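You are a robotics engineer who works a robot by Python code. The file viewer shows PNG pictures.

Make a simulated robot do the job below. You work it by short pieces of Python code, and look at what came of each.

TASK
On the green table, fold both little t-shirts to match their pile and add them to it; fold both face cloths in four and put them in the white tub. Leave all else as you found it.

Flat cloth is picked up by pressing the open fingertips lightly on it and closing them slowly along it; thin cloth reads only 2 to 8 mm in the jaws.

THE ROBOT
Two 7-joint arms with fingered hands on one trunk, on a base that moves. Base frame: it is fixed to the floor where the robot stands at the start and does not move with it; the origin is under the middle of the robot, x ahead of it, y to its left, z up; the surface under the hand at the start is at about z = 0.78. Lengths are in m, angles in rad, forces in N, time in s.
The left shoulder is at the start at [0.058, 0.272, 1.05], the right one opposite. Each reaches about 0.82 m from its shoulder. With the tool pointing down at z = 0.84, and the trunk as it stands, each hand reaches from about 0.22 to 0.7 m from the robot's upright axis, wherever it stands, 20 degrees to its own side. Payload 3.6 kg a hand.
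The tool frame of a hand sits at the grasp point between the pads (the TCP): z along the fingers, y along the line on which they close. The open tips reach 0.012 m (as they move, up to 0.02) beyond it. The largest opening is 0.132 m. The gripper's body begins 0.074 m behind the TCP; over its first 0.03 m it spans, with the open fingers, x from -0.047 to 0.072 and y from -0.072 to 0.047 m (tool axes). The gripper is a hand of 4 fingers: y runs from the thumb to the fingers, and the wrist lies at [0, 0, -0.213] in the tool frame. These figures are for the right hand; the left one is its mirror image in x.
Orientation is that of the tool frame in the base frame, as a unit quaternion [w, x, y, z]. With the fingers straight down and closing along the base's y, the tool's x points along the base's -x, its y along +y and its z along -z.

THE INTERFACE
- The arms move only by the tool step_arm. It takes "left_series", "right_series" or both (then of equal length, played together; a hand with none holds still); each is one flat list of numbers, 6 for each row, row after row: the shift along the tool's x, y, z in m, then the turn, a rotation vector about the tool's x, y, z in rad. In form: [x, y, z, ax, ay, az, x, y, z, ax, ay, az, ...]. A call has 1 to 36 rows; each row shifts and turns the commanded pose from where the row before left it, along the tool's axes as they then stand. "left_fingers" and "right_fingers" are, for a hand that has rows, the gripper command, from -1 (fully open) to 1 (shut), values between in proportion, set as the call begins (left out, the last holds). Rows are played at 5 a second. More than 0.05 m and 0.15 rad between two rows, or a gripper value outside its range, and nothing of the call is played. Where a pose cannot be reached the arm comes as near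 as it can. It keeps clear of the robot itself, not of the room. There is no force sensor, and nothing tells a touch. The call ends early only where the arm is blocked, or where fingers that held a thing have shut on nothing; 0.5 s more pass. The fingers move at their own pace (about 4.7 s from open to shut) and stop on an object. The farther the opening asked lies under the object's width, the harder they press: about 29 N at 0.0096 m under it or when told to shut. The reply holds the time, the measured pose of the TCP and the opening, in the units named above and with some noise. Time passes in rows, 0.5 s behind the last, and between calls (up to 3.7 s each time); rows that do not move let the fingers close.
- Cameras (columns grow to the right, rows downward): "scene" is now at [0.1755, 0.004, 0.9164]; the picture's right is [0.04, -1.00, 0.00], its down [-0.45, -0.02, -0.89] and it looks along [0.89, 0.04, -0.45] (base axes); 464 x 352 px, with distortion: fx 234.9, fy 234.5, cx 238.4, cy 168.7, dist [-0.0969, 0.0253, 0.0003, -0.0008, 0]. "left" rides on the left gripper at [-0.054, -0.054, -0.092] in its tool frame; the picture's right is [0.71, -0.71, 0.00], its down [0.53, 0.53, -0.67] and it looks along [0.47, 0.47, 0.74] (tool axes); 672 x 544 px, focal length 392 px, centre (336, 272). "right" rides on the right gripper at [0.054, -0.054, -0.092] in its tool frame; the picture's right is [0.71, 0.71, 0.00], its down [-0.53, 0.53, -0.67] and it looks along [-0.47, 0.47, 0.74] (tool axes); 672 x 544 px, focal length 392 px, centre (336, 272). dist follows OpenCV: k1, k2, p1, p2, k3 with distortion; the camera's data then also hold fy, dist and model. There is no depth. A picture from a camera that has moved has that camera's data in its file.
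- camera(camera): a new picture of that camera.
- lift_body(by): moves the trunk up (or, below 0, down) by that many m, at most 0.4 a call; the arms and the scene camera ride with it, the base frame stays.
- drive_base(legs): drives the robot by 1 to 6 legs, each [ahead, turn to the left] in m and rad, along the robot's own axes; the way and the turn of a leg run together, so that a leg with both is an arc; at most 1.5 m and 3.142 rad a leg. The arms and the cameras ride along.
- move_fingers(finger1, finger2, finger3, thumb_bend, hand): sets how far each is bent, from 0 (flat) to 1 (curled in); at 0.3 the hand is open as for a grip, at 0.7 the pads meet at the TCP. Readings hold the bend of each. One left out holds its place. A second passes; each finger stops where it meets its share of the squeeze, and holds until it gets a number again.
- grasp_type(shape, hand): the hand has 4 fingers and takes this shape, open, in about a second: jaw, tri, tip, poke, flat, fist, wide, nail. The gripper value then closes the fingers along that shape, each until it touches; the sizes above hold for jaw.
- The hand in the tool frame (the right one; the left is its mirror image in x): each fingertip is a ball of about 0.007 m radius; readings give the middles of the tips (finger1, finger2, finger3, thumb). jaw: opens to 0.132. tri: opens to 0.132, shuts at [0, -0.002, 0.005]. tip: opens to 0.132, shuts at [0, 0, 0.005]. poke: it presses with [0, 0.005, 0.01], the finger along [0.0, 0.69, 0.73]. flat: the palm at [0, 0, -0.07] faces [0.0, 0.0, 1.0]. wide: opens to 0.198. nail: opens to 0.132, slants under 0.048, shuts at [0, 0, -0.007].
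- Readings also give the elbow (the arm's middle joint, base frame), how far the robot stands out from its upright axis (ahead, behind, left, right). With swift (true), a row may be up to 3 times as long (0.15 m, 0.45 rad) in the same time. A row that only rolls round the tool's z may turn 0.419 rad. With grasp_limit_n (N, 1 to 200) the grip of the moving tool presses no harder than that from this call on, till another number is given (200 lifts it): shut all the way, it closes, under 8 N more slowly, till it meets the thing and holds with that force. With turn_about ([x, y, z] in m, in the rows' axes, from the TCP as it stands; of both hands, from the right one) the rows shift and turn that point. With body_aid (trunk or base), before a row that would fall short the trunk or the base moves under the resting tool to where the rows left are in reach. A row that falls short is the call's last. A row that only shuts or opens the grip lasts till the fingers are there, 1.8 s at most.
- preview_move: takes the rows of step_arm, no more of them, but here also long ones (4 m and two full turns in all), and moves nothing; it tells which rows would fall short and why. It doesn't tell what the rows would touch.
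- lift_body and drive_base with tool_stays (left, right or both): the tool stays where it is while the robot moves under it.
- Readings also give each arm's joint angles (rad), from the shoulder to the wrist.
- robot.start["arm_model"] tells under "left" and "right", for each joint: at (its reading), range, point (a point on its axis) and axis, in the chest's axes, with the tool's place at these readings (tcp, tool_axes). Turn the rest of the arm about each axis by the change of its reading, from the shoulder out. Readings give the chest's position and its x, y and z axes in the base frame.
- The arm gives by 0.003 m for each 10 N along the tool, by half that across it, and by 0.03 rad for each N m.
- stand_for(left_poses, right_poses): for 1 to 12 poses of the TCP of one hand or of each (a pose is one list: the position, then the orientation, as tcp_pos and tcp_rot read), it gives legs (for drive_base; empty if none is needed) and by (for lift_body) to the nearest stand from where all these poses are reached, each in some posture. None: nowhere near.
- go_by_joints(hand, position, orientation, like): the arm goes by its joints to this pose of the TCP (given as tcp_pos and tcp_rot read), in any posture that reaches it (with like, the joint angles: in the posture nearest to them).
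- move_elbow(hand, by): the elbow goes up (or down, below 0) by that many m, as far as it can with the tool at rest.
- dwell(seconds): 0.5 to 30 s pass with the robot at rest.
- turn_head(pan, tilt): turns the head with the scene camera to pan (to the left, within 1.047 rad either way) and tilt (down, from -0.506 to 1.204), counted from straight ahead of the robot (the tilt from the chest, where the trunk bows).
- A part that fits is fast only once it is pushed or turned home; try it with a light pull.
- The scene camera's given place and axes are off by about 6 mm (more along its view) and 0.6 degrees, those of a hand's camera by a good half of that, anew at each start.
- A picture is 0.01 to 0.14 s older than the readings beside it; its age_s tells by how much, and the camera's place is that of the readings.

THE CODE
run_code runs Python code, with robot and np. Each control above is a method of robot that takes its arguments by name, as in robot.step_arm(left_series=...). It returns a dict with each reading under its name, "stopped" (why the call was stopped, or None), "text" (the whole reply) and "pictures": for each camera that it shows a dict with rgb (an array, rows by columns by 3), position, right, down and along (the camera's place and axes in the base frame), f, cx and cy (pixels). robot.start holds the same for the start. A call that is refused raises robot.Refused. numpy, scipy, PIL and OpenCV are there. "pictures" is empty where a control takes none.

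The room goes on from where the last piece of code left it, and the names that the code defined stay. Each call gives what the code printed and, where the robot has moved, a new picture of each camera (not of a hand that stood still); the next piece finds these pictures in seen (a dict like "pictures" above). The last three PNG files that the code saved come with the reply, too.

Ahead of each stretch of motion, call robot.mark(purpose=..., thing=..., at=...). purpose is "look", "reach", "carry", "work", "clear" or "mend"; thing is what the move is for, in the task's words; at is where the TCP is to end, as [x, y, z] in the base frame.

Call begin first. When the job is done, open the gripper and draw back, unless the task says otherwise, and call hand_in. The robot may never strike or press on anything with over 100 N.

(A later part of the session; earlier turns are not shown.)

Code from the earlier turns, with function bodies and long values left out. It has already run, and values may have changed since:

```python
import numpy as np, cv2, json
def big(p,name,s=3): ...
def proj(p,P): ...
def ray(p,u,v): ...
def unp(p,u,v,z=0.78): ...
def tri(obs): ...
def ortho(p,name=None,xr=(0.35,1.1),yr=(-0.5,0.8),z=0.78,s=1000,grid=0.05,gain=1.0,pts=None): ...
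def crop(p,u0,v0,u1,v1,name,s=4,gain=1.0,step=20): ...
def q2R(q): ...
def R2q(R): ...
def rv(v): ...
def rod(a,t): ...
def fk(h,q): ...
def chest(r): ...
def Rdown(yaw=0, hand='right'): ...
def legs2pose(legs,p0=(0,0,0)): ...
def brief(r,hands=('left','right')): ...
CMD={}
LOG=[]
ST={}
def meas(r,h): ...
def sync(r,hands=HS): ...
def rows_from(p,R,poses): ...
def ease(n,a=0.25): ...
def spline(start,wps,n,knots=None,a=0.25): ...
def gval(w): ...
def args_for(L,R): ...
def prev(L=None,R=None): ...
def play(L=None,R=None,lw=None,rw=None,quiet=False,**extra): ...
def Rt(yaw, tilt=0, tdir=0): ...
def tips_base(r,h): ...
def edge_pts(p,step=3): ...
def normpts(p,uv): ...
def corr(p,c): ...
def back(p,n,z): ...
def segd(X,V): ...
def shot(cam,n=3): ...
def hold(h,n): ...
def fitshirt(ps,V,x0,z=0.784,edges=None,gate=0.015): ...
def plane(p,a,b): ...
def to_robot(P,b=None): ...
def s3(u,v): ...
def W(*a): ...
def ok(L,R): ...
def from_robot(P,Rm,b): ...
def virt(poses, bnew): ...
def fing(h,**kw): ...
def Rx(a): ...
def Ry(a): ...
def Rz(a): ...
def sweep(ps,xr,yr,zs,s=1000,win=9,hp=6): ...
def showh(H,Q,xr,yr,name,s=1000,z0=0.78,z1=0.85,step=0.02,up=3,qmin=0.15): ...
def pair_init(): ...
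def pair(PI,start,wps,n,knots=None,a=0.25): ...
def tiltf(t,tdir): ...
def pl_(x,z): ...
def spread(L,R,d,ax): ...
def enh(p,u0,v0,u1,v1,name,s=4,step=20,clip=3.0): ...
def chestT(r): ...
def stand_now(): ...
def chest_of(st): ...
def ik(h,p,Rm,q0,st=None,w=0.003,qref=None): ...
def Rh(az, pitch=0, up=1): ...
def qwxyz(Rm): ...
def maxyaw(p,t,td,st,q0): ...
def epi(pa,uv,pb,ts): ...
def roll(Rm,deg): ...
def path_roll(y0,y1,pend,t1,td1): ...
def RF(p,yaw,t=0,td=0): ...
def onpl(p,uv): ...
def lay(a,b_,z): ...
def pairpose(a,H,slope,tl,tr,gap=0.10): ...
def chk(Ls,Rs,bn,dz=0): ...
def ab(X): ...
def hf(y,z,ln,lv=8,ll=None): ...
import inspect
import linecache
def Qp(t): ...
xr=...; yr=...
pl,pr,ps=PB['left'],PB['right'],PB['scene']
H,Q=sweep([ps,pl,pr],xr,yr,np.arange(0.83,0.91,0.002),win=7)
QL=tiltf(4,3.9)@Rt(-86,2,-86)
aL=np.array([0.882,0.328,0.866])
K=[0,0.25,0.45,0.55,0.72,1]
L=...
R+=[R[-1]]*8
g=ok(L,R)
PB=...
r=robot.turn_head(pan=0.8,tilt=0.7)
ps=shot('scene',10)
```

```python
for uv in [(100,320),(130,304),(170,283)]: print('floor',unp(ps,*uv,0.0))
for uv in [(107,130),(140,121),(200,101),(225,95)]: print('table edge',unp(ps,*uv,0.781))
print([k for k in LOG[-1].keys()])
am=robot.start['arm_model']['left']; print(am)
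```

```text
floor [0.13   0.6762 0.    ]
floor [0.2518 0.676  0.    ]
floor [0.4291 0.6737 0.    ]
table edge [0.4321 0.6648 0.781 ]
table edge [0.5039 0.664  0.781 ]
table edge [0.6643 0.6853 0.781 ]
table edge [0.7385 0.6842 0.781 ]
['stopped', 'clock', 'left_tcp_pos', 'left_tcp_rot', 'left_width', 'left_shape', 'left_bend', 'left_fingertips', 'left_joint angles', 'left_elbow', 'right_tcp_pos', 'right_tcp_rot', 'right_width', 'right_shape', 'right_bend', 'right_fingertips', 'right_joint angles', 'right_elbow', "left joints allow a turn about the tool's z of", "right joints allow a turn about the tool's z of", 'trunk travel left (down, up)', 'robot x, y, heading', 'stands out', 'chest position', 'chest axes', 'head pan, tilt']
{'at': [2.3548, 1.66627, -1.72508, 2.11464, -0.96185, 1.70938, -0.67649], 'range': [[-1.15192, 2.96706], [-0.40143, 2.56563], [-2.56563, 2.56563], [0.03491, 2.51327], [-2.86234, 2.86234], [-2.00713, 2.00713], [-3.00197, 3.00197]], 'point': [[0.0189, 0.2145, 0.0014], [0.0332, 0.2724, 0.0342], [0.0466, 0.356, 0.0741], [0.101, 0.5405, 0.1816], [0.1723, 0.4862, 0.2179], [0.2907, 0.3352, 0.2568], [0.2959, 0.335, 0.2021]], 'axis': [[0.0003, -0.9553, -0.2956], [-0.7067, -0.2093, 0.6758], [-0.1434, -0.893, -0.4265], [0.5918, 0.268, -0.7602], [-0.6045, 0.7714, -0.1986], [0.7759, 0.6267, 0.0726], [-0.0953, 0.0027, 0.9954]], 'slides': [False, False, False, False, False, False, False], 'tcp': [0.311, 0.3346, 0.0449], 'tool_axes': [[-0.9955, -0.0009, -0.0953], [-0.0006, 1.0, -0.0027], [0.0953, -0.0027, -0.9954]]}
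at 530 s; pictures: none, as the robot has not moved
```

```python
def swv(lg,h='left'):
    c=np.array(lg['chest position']); A=np.array(lg['chest axes']); A=A.T if A.shape==(3,3) else A.reshape(3,3).T
    q=np.array(lg[h+'_joint angles']); t,Rq,pts,_=fk(h,q)
    S=pts[1]; E=pts[3]; Wp=pts[5]; u=(Wp-S); dist=np.linalg.norm(u); u/=dist
    e=(E-S)-u*((E-S)@u); dn=np.array([0,0,-1.])-u*(-u[2]); dn/=np.linalg.norm(dn); sd=np.cross(dn,u)*(1 if h=='right' else -1)
    return Wp.round(2),round(dist,2),round(np.linalg.norm(e),3),round(np.degrees(np.arctan2(abs(e@sd),e@dn))),q.round(2)
last=None
for lg in LOG[::2]:
    s=swv(lg)
    if last is None or np.linalg.norm(s[0]-last)>0.06: print(round(lg['clock']),*s); last=s[0]
```

```text
13 [0.33 0.34 0.23] 0.36 0.24 78 [ 1.38  1.46 -0.63  2.04 -1.08  2.01 -0.51]
20 [ 0.34  0.09 -0.16] 0.4 0.225 86 [ 1.12  0.57 -1.47  1.88 -2.02  1.38 -0.68]
42 [ 0.54  0.14 -0.08] 0.52 0.148 92 [ 1.34  0.56 -1.35  1.22 -1.67  1.39 -2.45]
51 [ 0.53  0.14 -0.01] 0.51 0.16 92 [ 1.43  0.63 -1.3   1.32 -1.62  1.48 -2.41]
57 [ 0.56  0.16 -0.09] 0.55 0.126 92 [ 1.33  0.53 -1.35  1.06 -1.67  1.35 -2.66]
69 [ 0.29  0.06 -0.09] 0.35 0.245 95 [ 1.39  0.52 -1.55  2.1  -2.05  1.71 -0.5 ]
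76 [ 0.33  0.15 -0.  ] 0.31 0.256 92 [ 1.36  0.9  -1.27  2.24 -1.65  1.52 -1.04]
87 [ 0.47  0.15 -0.1 ] 0.46 0.194 90 [ 1.24  0.69 -1.34  1.59 -1.66  1.43 -1.92]
95 [0.46 0.12 0.07] 0.45 0.199 120 [ 1.92  0.76 -1.76  1.64 -1.21  1.77 -1.89]
103 [0.45 0.02 0.02] 0.49 0.176 112 [ 1.76  0.46 -1.6   1.44 -1.34  1.3  -1.77]
116 [0.5  0.08 0.03] 0.5 0.168 126 [ 1.89  0.56 -1.85  1.38 -0.98  1.24  0.99]
120 [ 0.5   0.05 -0.09] 0.53 0.144 126 [ 1.69  0.35 -1.92  1.19 -1.01  1.13  0.96]
131 [0.47 0.17 0.12] 0.46 0.195 137 [ 2.2   0.82 -2.13  1.61 -0.89  0.74  2.26]
162 [ 0.54  0.18 -0.05] 0.51 0.159 138 [ 1.81  0.61 -2.15  1.3  -0.91  0.61  2.16]
168 [0.51 0.16 0.07] 0.49 0.177 142 [ 2.11  0.68 -2.19  1.45 -0.97  0.87  2.32]
176 [0.4  0.09 0.05] 0.41 0.222 146 [ 2.24  0.61 -2.16  1.86 -0.9   0.83  2.64]
180 [ 0.41  0.08 -0.08] 0.43 0.209 146 [ 2.    0.41 -2.22  1.73 -0.92  0.72  2.64]
186 [ 0.4   0.07 -0.01] 0.42 0.216 144 [ 2.12  0.51 -2.14  1.79 -0.84  0.84  2.62]
200 [ 0.42  0.09 -0.09] 0.44 0.203 148 [ 1.97  0.39 -2.27  1.68 -0.98  0.65  2.61]
206 [0.31 0.02 0.23] 0.43 0.212 154 [ 2.66  0.61 -2.01  1.76 -0.95  0.85  2.7 ]
235 [ 0.37 -0.    0.22] 0.47 0.187 134 [ 2.33  0.57 -1.72  1.54 -1.21  1.08  1.24]
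277 [ 0.34  0.24 -0.19] 0.37 0.237 89 [ 0.83  0.96 -1.32  2.02 -2.48  0.33  1.66]
298 [ 0.5   0.18 -0.27] 0.55 0.121 144 [ 1.42  0.33 -2.3   1.02 -2.41 -1.18  2.54]
311 [0.32 0.13 0.16] 0.34 0.247 144 [ 2.55  0.89 -2.14  2.12 -1.15  0.71  1.57]
318 [0.24 0.1  0.16] 0.3 0.261 144 [ 2.59  0.88 -1.95  2.31 -0.89  0.68  1.75]
335 [0.38 0.13 0.18] 0.4 0.225 132 [ 2.34  0.91 -1.93  1.88 -1.09  0.95  1.45]
341 [ 0.51  0.17 -0.01] 0.48 0.179 138 [ 1.93  0.66 -2.15  1.47 -1.8   0.57  1.69]
351 [ 0.37  0.05 -0.15] 0.44 0.207 137 [ 1.79  0.3  -2.14  1.72 -2.11  1.09  2.44]
365 [ 0.54  0.16 -0.14] 0.54 0.137 121 [ 1.51  0.53 -1.88  1.14 -1.35  0.96  1.18]
373 [ 0.34  0.01 -0.06] 0.41 0.22 129 [ 1.9   0.37 -1.92  1.83 -1.38  0.9   2.67]
379 [ 0.33 -0.   -0.15] 0.44 0.208 129 [ 1.77  0.2  -2.01  1.72 -1.53  0.8   2.79]
392 [ 0.34  0.05 -0.04] 0.38 0.234 124 [ 1.87  0.54 -1.86  1.98 -1.35  0.93  2.04]
412 [ 0.46  0.1  -0.06] 0.47 0.188 123 [ 1.72  0.57 -1.88  1.55 -1.52  0.97  1.41]
418 [ 0.46  0.04 -0.13] 0.5 0.166 119 [ 1.6   0.36 -1.85  1.36 -1.5   0.97  1.09]
424 [ 0.49  0.1  -0.05] 0.49 0.176 116 [ 1.66  0.58 -1.75  1.45 -1.21  1.17  1.31]
455 [ 0.51 -0.06 -0.11] 0.59 0.054 104 [ 1.52 -0.09 -1.6   0.56 -1.5   1.51  1.19]
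465 [0.45 0.25 0.03] 0.41 0.221 98 [ 1.43  1.1  -1.34  1.84 -1.49  1.46  1.29]
476 [ 0.52  0.09 -0.14] 0.54 0.131 94 [ 1.31  0.39 -1.44  1.09 -1.49  1.37  1.12]
484 [ 0.52  0.09 -0.07] 0.52 0.15 94 [ 1.4   0.47 -1.39  1.24 -1.43  1.46  1.21]
488 [ 0.52  0.09 -0.14] 0.54 0.137 94 [ 1.31  0.41 -1.44  1.14 -1.48  1.38  1.15]
498 [0.46 0.19 0.09] 0.44 0.208 95 [ 1.56  0.95 -1.26  1.72 -1.54  1.22  2.52]
508 [0.59 0.2  0.01] 0.55 0.121 91 [ 1.46  0.63 -1.28  1.02 -1.72  0.87  2.11]
518 [ 0.55  0.21 -0.07] 0.52 0.153 94 [ 1.31  0.71 -1.34  1.26 -1.61  1.06  2.23]
529 [0.53 0.2  0.04] 0.5 0.17 98 [ 1.54  0.82 -1.38  1.39 -1.45  1.48  2.07]
at 530 s; pictures: none, as the robot has not moved
```

```python
def elb_path(h,P,q0=None,st=None):
    q=np.array(ST['r'][h+'_joint angles'] if q0 is None else q0); out=[]
    for p,Rm in P:
        q,e,er,E=ik(h,p,Rm,q,st); out.append((E,q,e))
    return out
def yawpath(start,wps,n,knots=None,a=0.25): return spline(start,wps,n,knots,a)
A=np.array([0.588,0.452,0.79])
L=spline(CMD['left'],[([0.72,0.37,0.96],Rt(200)),([0.65,0.39,0.94],Rt(140)),([0.60,0.42,0.90],Rt(85)),(A,Rt(85))],30)
o=elb_path('left',L); print([x[0].round(2).tolist() for x in o[::5]],o[-1][0],o[-1][1])
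print(robot.stand_for(left_poses=[list(A)+list(qwxyz(Rt(85)))]))
```

```text
[[0.55, 0.52, 1.2], [0.54, 0.54, 1.21], [0.51, 0.57, 1.2], [0.47, 0.6, 1.2], [0.43, 0.63, 1.2], [0.41, 0.64, 1.16]] [0.4131 0.6359 1.1422] [ 1.0387  1.2592 -1.5393  2.0798 -1.9074  1.0998 -0.7391]
{'stopped': None, 'text': 'legs: []\nby: 0.0', 'legs': [], 'by': 0.0, 'pictures': {}}
at 530 s; pictures: scene
```

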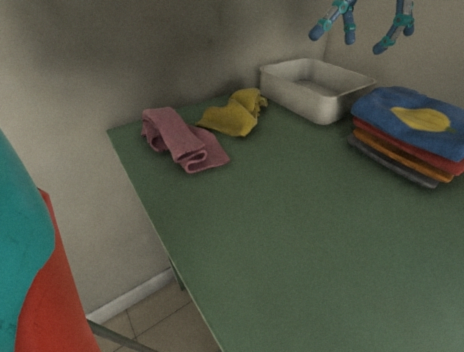

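```python
robot.mark(purpose="reach", thing="pink face cloth, corner", at=[0.588,0.452,0.79])
r=robot.move_elbow(hand='left',by=0.1); ST['r']=r; brief(r); print(swv(r))
L=spline(CMD['left'],[([0.72,0.37,0.96],Rt(200)),([0.65,0.39,0.94],Rt(140)),([0.60,0.42,0.90],Rt(85)),(A,Rt(85))],30)
o=elb_path('left',L); print([x[0].round(2).tolist() for x in o[::5]],o[-1][0],o[-1][1])
```

```text
t 531.8 stopped None base [0.3125, 0.0666, 0.2] chest [0.3173, 0.0673, 1.1587] out [0.64, 0.26, 0.43, 0.44]
  left [0.7999, 0.3704, 0.9703] [0.001, 0.996, -0.09, 0.001] w 0.0391 bend [0.04, 0.58, 0.06, 0.58] q [1.953, 0.756, -2.094, 1.388, -0.939, 1.086, 1.902] elb [0.557, 0.4791, 1.304]
  right [0.7004, 0.0491, 0.9599] [0.001, -0.036, 0.999, 0.0] w 0.0452 bend [0.05, 0.57, 0.05, 0.56] q [1.569, 0.745, -1.377, 1.981, 1.628, -1.449, 0.103] elb [0.7202, -0.2381, 1.208]
(array([0.53, 0.2 , 0.04]), np.float64(0.5), np.float64(0.169), 134, array([ 1.95,  0.76, -2.09,  1.39, -0.94,  1.09,  1.9 ]))
[[0.56, 0.47, 1.3], [0.54, 0.5, 1.31], [0.51, 0.53, 1.31], [0.48, 0.57, 1.3], [0.45, 0.59, 1.29], [0.46, 0.61, 1.24]] [0.4662 0.6061 1.2155] [ 1.5072  1.1682 -2.1474  2.0704 -1.8333  0.7671 -0.6124]
at 532 s; pictures: scene
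```

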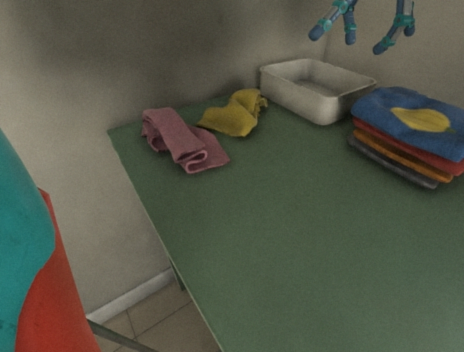

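```python
L=spline(CMD['left'],[([0.72,0.365,0.96],Rt(200)),([0.65,0.385,0.935],Rt(140)),([0.60,0.42,0.885],Rt(85))],27,a=0.12)
g=ok(L,None); print(g)
if g[0]:
    r=play(L,None); brief(r,('left',)); print(swv(r))
    pl=shot('left',5); ps=shot('scene',5); big(pl,'a.png',2)
    ortho(pl,'b.png',xr=(0.46,0.84),yr=(0.36,0.70),z=0.784,s=2600,gain=1.8,grid=0.02)
```

```text
(True, 'every row is in reach')
left at [0.5996 0.4205 0.8848] err [-0.0004  0.0005 -0.0002] rot [-0.004 -0.002 -0.003] w 0.0391 tips [ 0.0003  0.027   0.0047 -0.0004 -0.0268  0.0069]
t 537.5 stopped None base [0.3125, 0.0666, 0.2] chest [0.3172, 0.0674, 1.1592] out [0.48, 0.26, 0.58, 0.44]
  left [0.5996, 0.4205, 0.8848] [0.001, 0.045, 0.999, -0.002] w 0.0391 bend [0.04, 0.58, 0.06, 0.58] q [1.756, 1.262, -2.072, 2.227, -1.62, 0.935, -0.635] elb [0.4539, 0.6041, 1.271]
(array([ 0.35,  0.29, -0.05]), np.float64(0.32), np.float64(0.255), 123, array([ 1.76,  1.26, -2.07,  2.23, -1.62,  0.94, -0.64]))
at 538 s; pictures: scene, left, a.png, b.png
```

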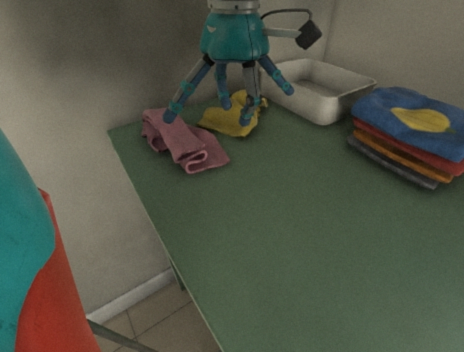

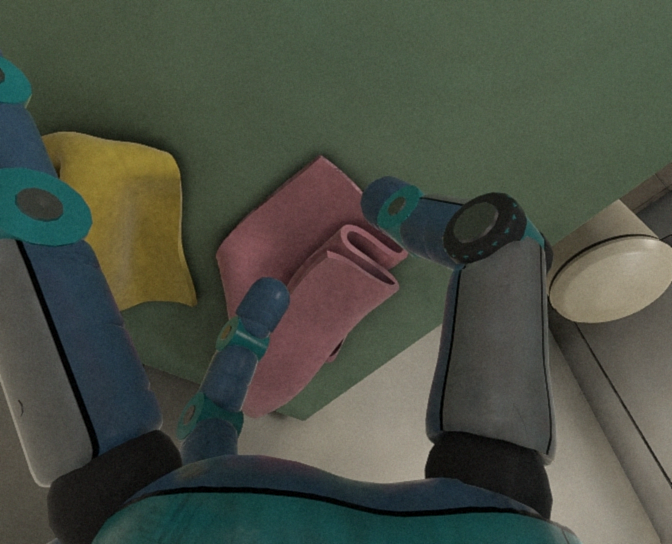

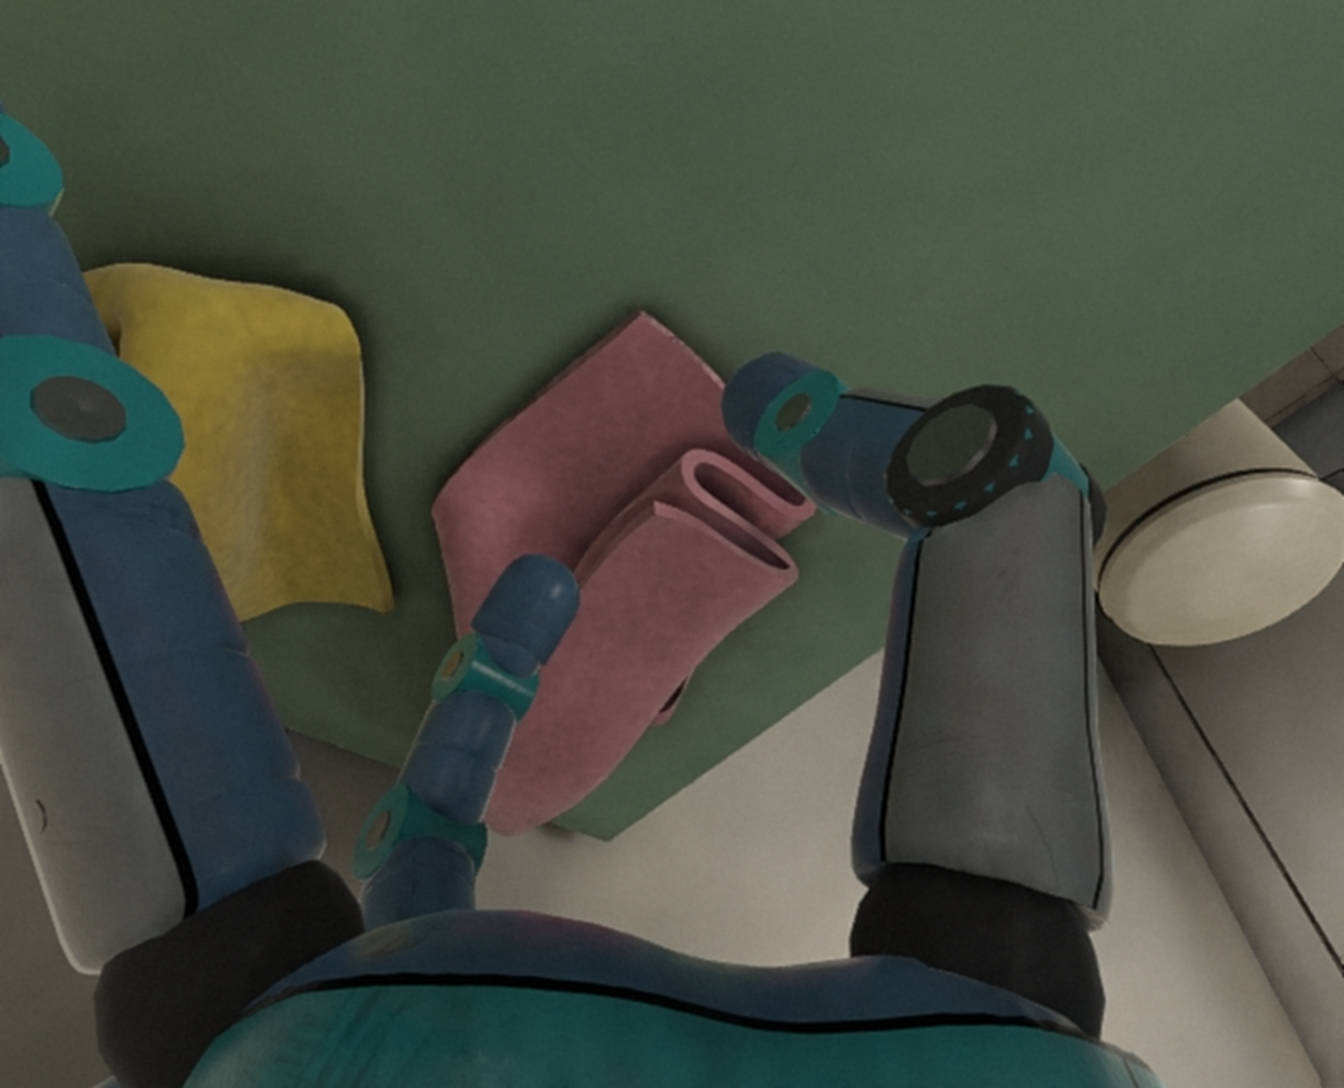

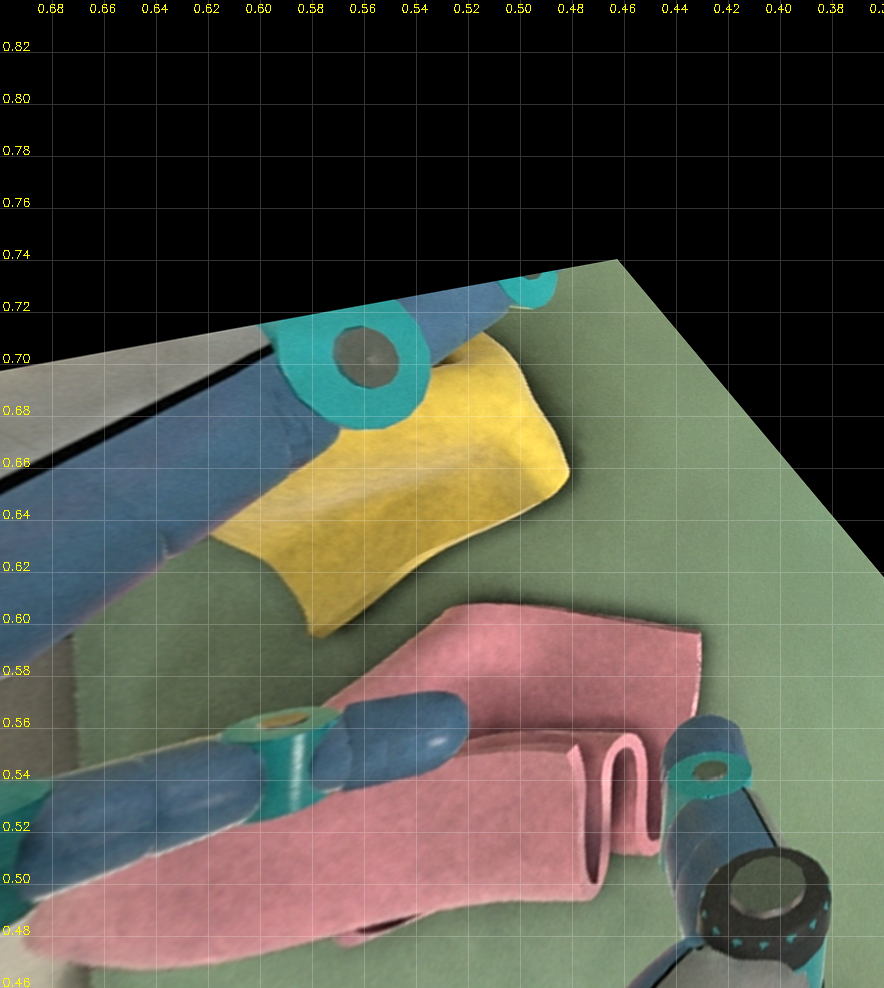

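```python
r=robot.move_elbow(hand='left',by=0.065); ST['r']=r; brief(r,('left',)); print(swv(r))
pl=shot('left',5); ps=shot('scene',5)
print('A',tri([(pl,321.5,156),(ps,229.5,160)]),unp(pl,321.5,156,0.785),unp(ps,229.5,160,0.785))
print('B',tri([(pl,328,251),(ps,204.5,144.5)]))
print('S bend',tri([(pl,341,228),(ps,206,153)]))
print('yellow corner',tri([(pl,196,305),(ps,195.5,123)]))
print('yellow knee',tri([(pl,172,153),(ps,245,136)]))
enh(pl,200,120,440,340,'a.png',s=4)
```

```text
t 538.6 stopped None base [0.3124, 0.0666, 0.2] chest [0.3175, 0.0669, 1.1585] out [0.48, 0.26, 0.5, 0.44]
  left [0.5999, 0.4202, 0.8849] [0.001, 0.043, 0.999, -0.002] w 0.0391 bend [0.04, 0.58, 0.06, 0.58] q [2.101, 1.033, -2.538, 2.211, -1.477, 0.579, -0.642] elb [0.4889, 0.5419, 1.338]
(array([ 0.35,  0.29, -0.05]), np.float64(0.32), np.float64(0.254), 145, array([ 2.1 ,  1.03, -2.54,  2.21, -1.48,  0.58, -0.64]))
A (array([0.5977, 0.4288, 0.7878]), [array([ 0. , -0.5]), array([-0.1, -0.1])]) [0.5968 0.4301 0.785 ] [0.5995 0.4315 0.785 ]
B (array([0.5674, 0.4596, 0.8132]), [array([-0. ,  0.1]), array([0., 0.])])
S bend (array([0.5656, 0.4509, 0.8008]), [array([-0.1,  1.6]), array([0.4, 0.3])])
yellow corner (array([0.5975, 0.5653, 0.7948]), [array([ 0. , -0.3]), array([-0.1, -0.1])])
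yellow knee (array([0.6581, 0.4723, 0.7936]), [array([-0.2, -3.4]), array([-0.7, -0.5])])
at 539 s; pictures: scene, a.png
```

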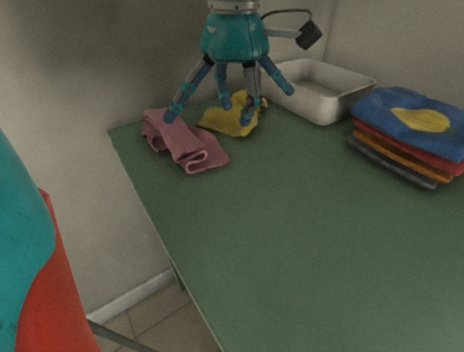

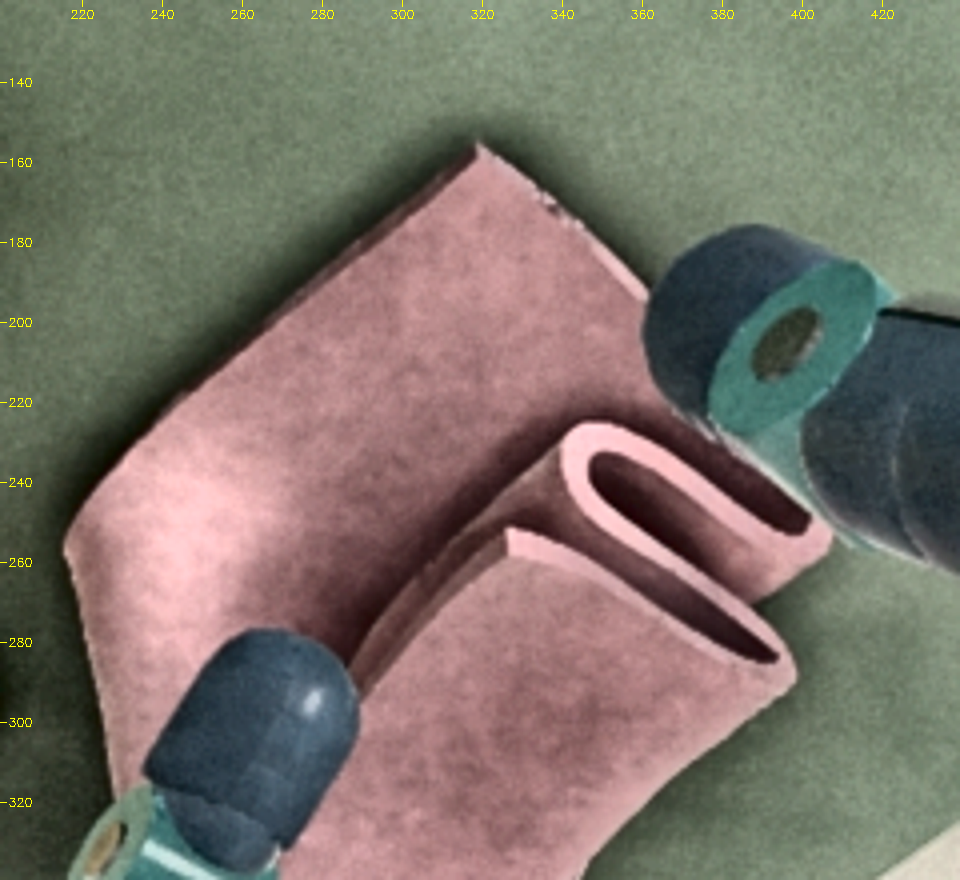

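```python
RA=Rt(83,4,83); A=np.array([0.5865,0.4505,0.7875])
L=spline(CMD['left'],[(A+[0.002,-0.004,0.035],RA),(A,RA)],11,a=0.3)
g=ok(L,None); print(g,elb_path('left',L)[-1][:2])
if g[0]:
    r=play(L,None); brief(r,('left',)); print(tips_base(r,'left'))
    pl=shot('left',3); enh(pl,180,120,480,380,'a.png',s=3)
```

```text
(True, 'every row is in reach') (array([0.521 , 0.5483, 1.2588]), array([ 1.7619,  0.9326, -2.5138,  2.082 , -1.906 ,  0.5462, -0.3713]))
left at [0.5866 0.4488 0.7927] err [ 0.0001 -0.0017  0.0052] rot [-0.008 -0.001 -0.004] w 0.0405 tips [ 0.0003  0.027   0.0047 -0.0002 -0.0262  0.0057]
t 541.0 stopped None base [0.3124, 0.0666, 0.2] chest [0.3162, 0.0664, 1.1592] out [0.48, 0.26, 0.57, 0.44]
  left [0.5866, 0.4488, 0.7927] [0.003, 0.063, 0.998, 0.031] w 0.0405 bend [0.04, 0.57, 0.06, 0.58] q [1.56, 1.15, -2.171, 2.126, -1.927, 0.82, -0.518] elb [0.4791, 0.6009, 1.2189]
[[0.6817 0.4366 0.8018]
 [0.5897 0.4759 0.7897]
 [0.491  0.4608 0.8018]
 [0.5836 0.4232 0.7854]]
at 541 s; pictures: scene, left, a.png
```

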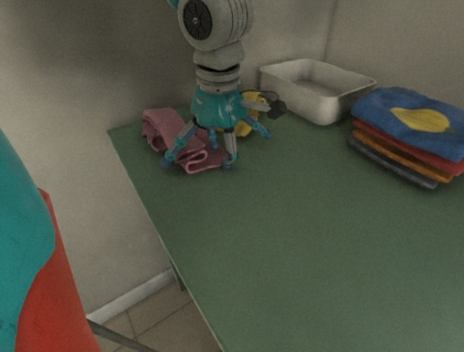

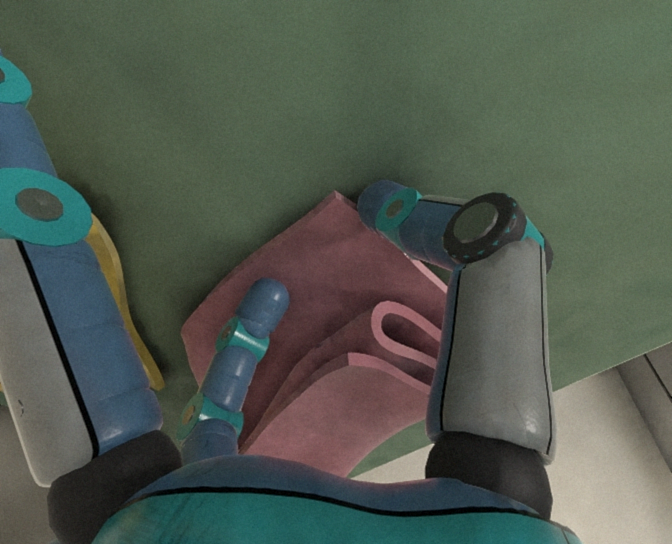

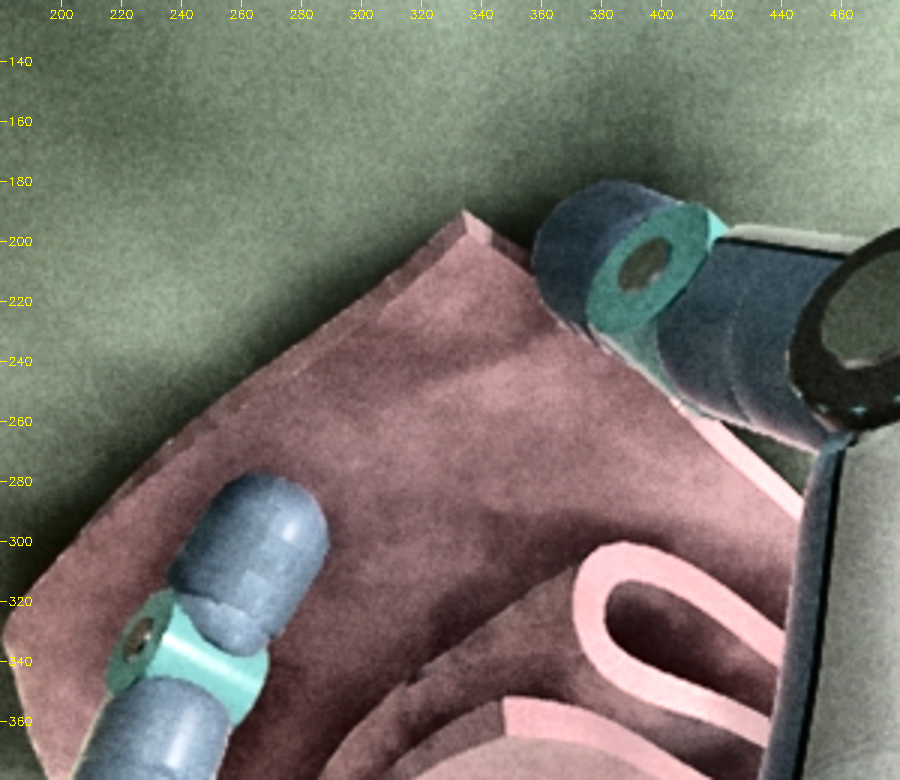

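```python
r=fing('left',finger1=0.0,finger2=0.76,finger3=0.0,thumb_bend=0.76)
pl=shot('left',3); enh(pl,180,120,480,380,'a.png',s=3)
robot.mark(purpose="carry", thing="pink face cloth, to the free table", at=[0.70,0.25,1.08])
L=spline(CMD['left'],[(A+[0.003,-0.012,0.05],Rt(86))],6)
r=play(L,None); print(r['left_bend'])
pl=shot('left',3); enh(pl,180,120,480,380,'b.png',s=3)
```

```text
left w 0.0864 bend [0.0, 0.74, 0.01, 0.67] tips [[-0.0976, 0.0004, -0.0108], [0.0001, 0.0021, -0.0005], [0.0977, 0.0001, -0.0112], [-0.0006, -0.0162, 0.0073]] at [0.5873, 0.4453, 0.7944] None
left at [0.5902 0.4389 0.8364] err [ 0.0007  0.0004 -0.0011] rot [ 0.006  0.002 -0.004] w 0.0867 tips [-0.0003  0.0015 -0.0002 -0.0001 -0.0148  0.0088]
[0.0, 0.74, 0.01, 0.68]
at 545 s; pictures: scene, left, a.png, b.png
```

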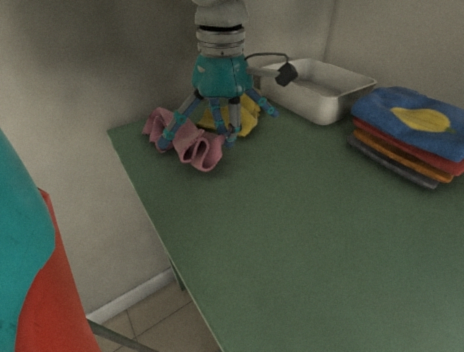

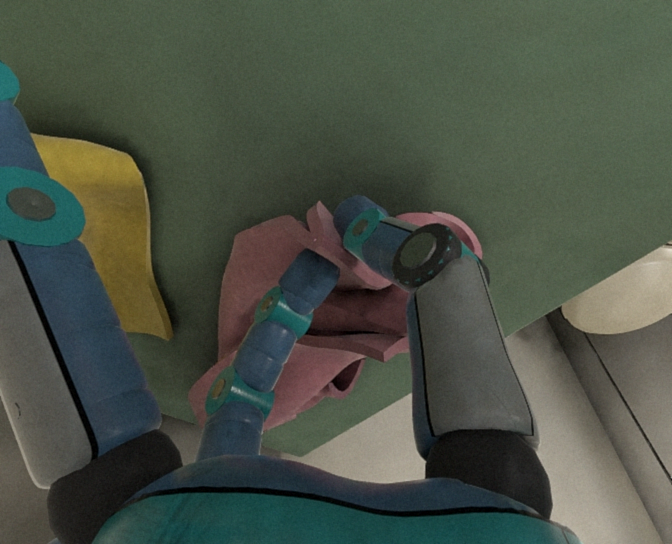

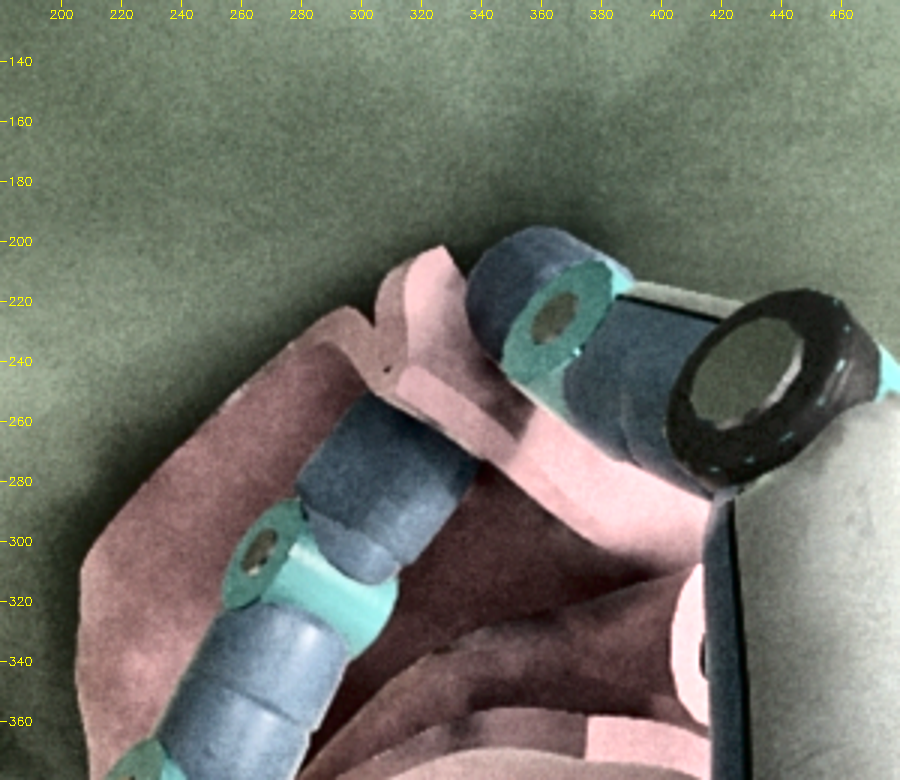

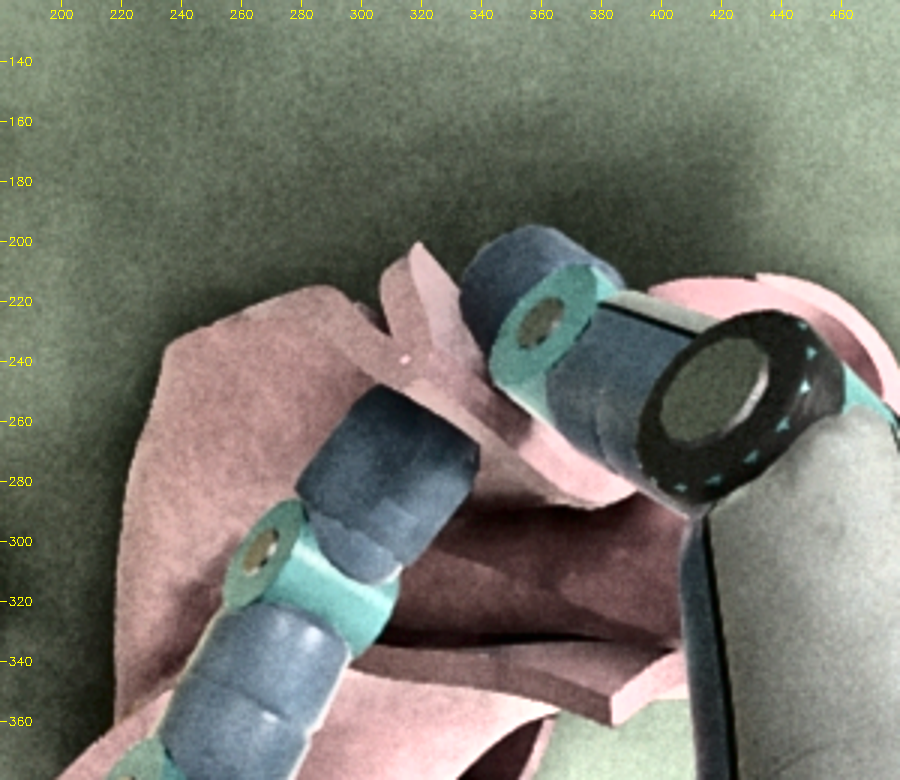

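```python
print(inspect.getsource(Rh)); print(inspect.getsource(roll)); print(Rh(101,15).round(2))
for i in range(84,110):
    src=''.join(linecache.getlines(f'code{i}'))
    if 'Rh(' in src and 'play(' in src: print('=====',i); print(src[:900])
```

```text
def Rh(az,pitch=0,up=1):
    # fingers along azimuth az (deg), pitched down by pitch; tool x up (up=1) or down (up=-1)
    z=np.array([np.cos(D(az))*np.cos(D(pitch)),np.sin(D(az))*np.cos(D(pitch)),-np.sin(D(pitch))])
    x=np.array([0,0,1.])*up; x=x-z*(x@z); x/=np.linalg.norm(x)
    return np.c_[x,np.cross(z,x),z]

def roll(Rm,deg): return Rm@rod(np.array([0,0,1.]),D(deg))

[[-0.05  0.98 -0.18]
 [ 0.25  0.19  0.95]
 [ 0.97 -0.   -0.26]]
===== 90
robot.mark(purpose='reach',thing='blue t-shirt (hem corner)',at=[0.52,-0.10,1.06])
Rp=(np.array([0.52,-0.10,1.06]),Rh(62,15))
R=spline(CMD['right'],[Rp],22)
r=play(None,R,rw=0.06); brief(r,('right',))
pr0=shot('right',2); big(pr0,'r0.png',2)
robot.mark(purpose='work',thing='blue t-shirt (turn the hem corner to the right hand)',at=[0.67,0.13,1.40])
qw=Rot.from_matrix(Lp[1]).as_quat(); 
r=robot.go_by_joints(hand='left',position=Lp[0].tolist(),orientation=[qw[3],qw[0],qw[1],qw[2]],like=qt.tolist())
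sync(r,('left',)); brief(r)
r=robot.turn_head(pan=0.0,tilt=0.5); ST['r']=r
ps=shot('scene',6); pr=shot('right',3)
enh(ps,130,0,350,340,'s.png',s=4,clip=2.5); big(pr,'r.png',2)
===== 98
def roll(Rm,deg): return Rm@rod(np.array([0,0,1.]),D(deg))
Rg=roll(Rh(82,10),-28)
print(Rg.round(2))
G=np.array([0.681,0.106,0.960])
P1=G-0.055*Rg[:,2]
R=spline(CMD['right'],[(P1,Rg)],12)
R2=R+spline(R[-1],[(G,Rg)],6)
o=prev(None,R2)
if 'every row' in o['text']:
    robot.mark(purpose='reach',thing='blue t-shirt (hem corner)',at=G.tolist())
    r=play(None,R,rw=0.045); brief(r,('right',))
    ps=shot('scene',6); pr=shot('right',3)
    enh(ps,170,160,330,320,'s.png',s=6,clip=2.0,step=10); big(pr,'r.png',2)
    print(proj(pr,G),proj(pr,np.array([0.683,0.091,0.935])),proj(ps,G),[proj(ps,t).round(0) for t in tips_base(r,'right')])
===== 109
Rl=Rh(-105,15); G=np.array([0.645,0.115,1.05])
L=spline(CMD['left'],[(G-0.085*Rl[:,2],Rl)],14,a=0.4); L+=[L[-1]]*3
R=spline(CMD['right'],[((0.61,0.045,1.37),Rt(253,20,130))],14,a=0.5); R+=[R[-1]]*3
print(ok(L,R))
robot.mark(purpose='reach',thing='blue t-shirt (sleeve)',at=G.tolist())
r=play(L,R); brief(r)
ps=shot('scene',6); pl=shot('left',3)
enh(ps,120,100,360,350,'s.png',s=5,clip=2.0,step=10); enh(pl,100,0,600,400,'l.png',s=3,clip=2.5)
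at 545 s; pictures: none, as the robot has not moved
```

```python
robot.mark(purpose="carry", thing="pink face cloth, hang it by its corner", at=[0.70,0.22,1.14])
LT=(np.array([0.70,0.22,1.14]),Rt(191,28,11))
L=spline(CMD['left'],[([0.60,0.38,0.93],Rt(105,4,11)),([0.645,0.285,1.05],Rt(150,16,11)),LT],24,a=0.18)
R=spline(CMD['right'],[([0.68,-0.02,0.965],Rt(50,40,95)),([0.665,-0.04,0.96],Rh(90,15))],24,a=0.18)
g=ok(L,R); print(g,[x[0].round(2).tolist() for x in elb_path('left',L)[::4]])
if g[0]:
    r=play(L,R); brief(r)
    r=robot.turn_head(pan=0.15,tilt=0.55); ST['r']=r
    ps=shot('scene',5); pr=shot('right',3); pl=shot('left',3); big(ps,'a.png',2)
```

```text
(True, 'every row is in reach') [[0.46, 0.61, 1.25], [0.45, 0.6, 1.28], [0.46, 0.58, 1.31], [0.47, 0.54, 1.35], [0.48, 0.5, 1.38], [0.48, 0.46, 1.41]]
left at [0.7003 0.2197 1.1396] err [ 0.0003 -0.0003 -0.0004] rot [ 0.005  0.001 -0.001] w 0.0867 tips [-0.0004  0.0002 -0.0006 -0.0001 -0.0148  0.0088]
right at [ 0.6649 -0.0413  0.9602] err [-0.0001 -0.0013  0.0002] rot [0.001 0.    0.002] w 0.0452 tips [ 0.0006  0.0285  0.0048  0.0002 -0.0287  0.0047]
t 550.0 stopped None base [0.3125, 0.0666, 0.2] chest [0.3169, 0.0671, 1.1599] out [0.44, 0.26, 0.41, 0.65]
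  left [0.7003, 0.2197, 1.1396] [-0.188, 0.748, -0.618, 0.152] w 0.0867 bend [0.0, 0.75, 0.01, 0.69] q [2.354, 0.836, -1.744, 2.047, -1.372, 1.176, 1.613] elb [0.488, 0.4521, 1.416]
  right [0.6649, -0.0413, 0.9602] [-0.431, 0.56, 0.561, 0.43] w 0.0452 bend [0.05, 0.57, 0.05, 0.56] q [0.234, 1.353, -0.651, 2.267, 2.492, -0.463, 0.089] elb [0.514, -0.485, 1.0851]
at 553 s; pictures: scene, right, left, a.png
```

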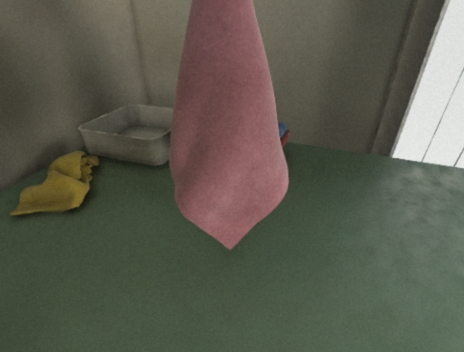

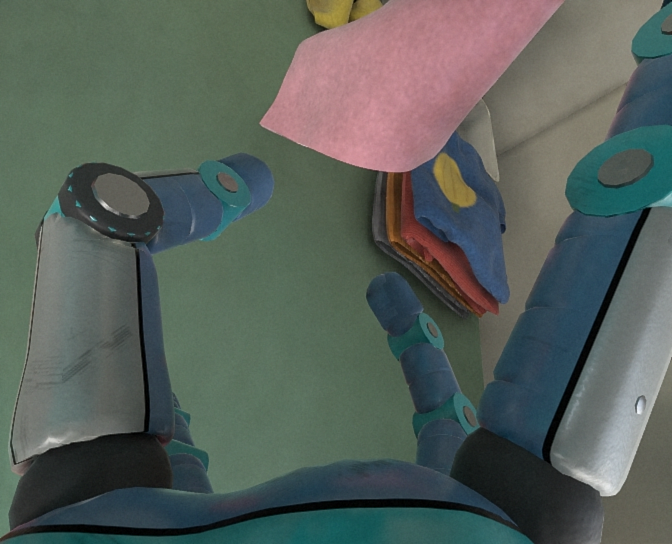

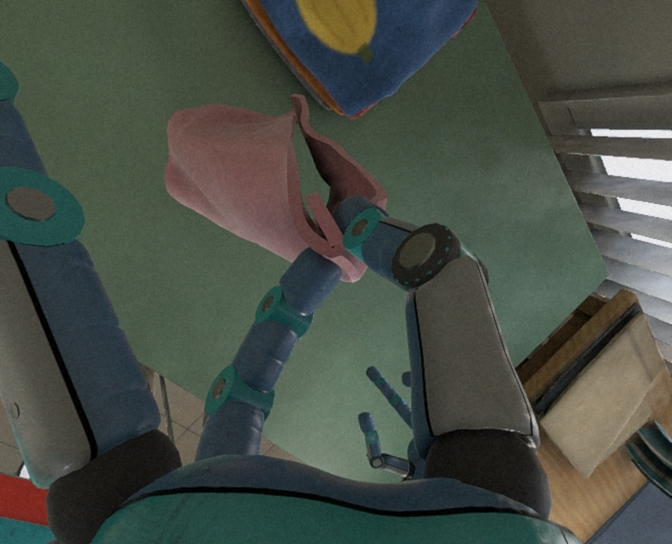

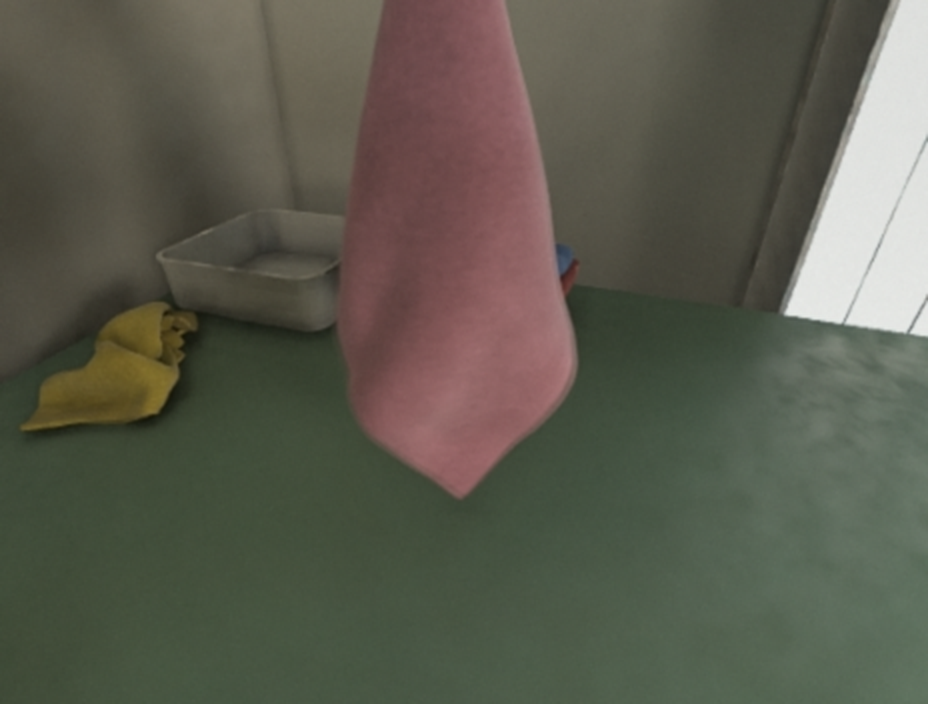

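```python
pl=shot('left',8); enh(pl,150,70,410,300,'a.png',s=4,clip=2.5)
ps=shot('scene',5); pr=shot('right',3)
print('bottom corner',tri([(ps,230.5,249),(pr,261,124)]))
for z in (0.86,0.88,0.9,0.92): print(z,unp(pl,294,96,z),unp(pl,292,112,z),unp(pl,385,200,z),unp(pl,170,120,z),unp(pl,166,180,z))
print(pl['position'])
```

```text
bottom corner (array([0.6606, 0.1877, 0.8105]), [array([-0.2, -1.6]), array([-2.3,  0.2])])
0.86 [0.7867 0.237  0.86  ] [0.7763 0.2276 0.86  ] [0.8019 0.095  0.86  ] [0.6861 0.2881 0.86  ] [0.6469 0.2544 0.86  ]
0.88 [0.7823 0.239  0.88  ] [0.7724 0.2301 0.88  ] [0.7966 0.1043 0.88  ] [0.6868 0.2874 0.88  ] [0.6495 0.2555 0.88  ]
0.9 [0.7778 0.241  0.9   ] [0.7684 0.2325 0.9   ] [0.7914 0.1135 0.9   ] [0.6875 0.2868 0.9   ] [0.6522 0.2566 0.9   ]
0.92 [0.7733 0.243  0.92  ] [0.7645 0.235  0.92  ] [0.7861 0.1228 0.92  ] [0.6881 0.2862 0.92  ] [0.6549 0.2577 0.92  ]
[0.6992 0.2759 1.2514]
at 553 s; pictures: a.png
```

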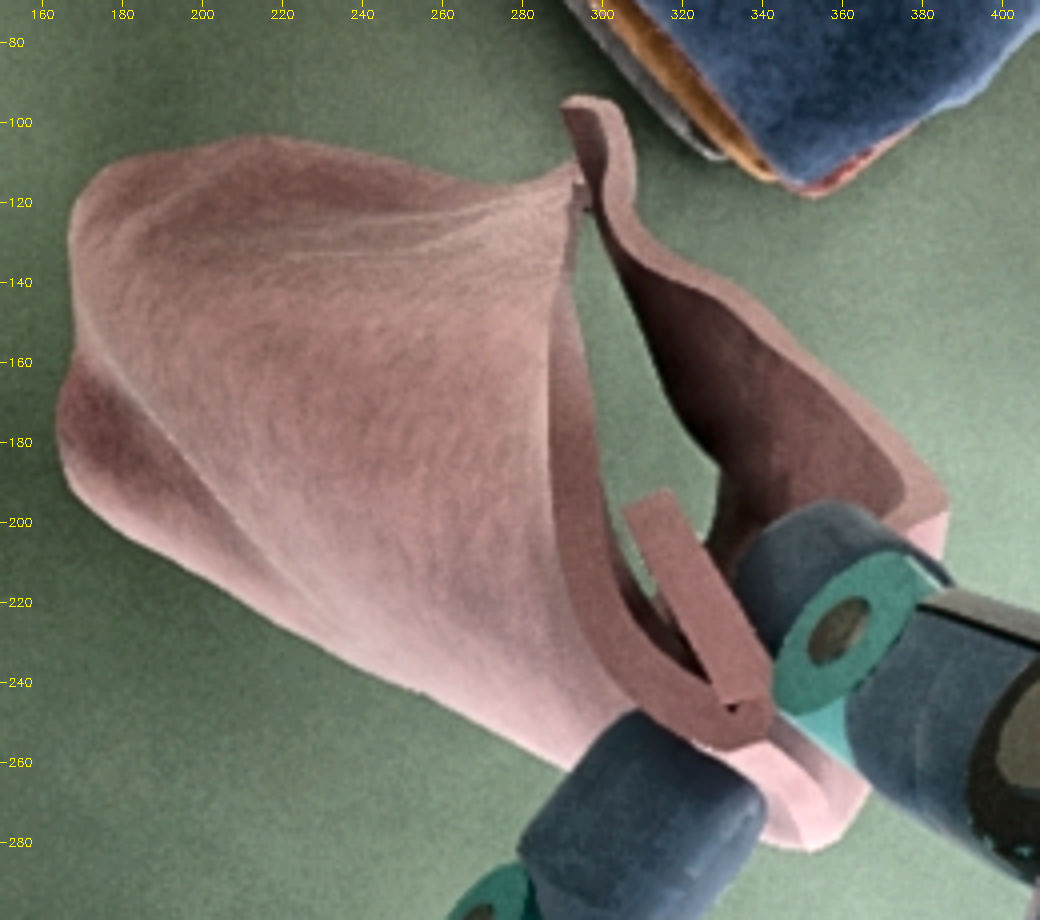

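```python
robot.mark(purpose="work", thing="pink face cloth, turn its corner to the right hand", at=[0.715,0.215,1.16])
L=spline(CMD['left'],[([0.705,0.22,1.15],Rt(140,20,-40)),([0.712,0.217,1.157],Rt(90,12,-90)),([0.715,0.215,1.16],Rt(40,8,-140))],26,a=0.25)
g=ok(L,None); print(g)
if g[0]:
    r=play(L+[L[-1]]*2,None); brief(r,('left',))
    ps=shot('scene',5); pr=shot('right',3); pl=shot('left',5); big(ps,'a.png',2); enh(pl,120,40,480,330,'b.png',s=3,clip=2.5)
```

```text
(True, 'every row is in reach')
left at [0.7157 0.2153 1.1593] err [ 0.0007  0.0003 -0.0007] rot [ 0.001  0.007 -0.006] w 0.0864 tips [-0.0004  0.0002 -0.0006 -0.0001 -0.0148  0.0088]
t 558.9 stopped None base [0.3125, 0.0666, 0.2] chest [0.3172, 0.0675, 1.1591] out [0.5, 0.26, 0.39, 0.65]
  left [0.7157, 0.2153, 1.1593] [-0.033, 0.424, 0.903, -0.064] w 0.0864 bend [0.0, 0.75, 0.01, 0.69] q [1.936, 0.7, -1.292, 1.445, -1.019, 1.714, -1.431] elb [0.562, 0.456, 1.3161]
at 559 s; pictures: scene, left, a.png, b.png
```

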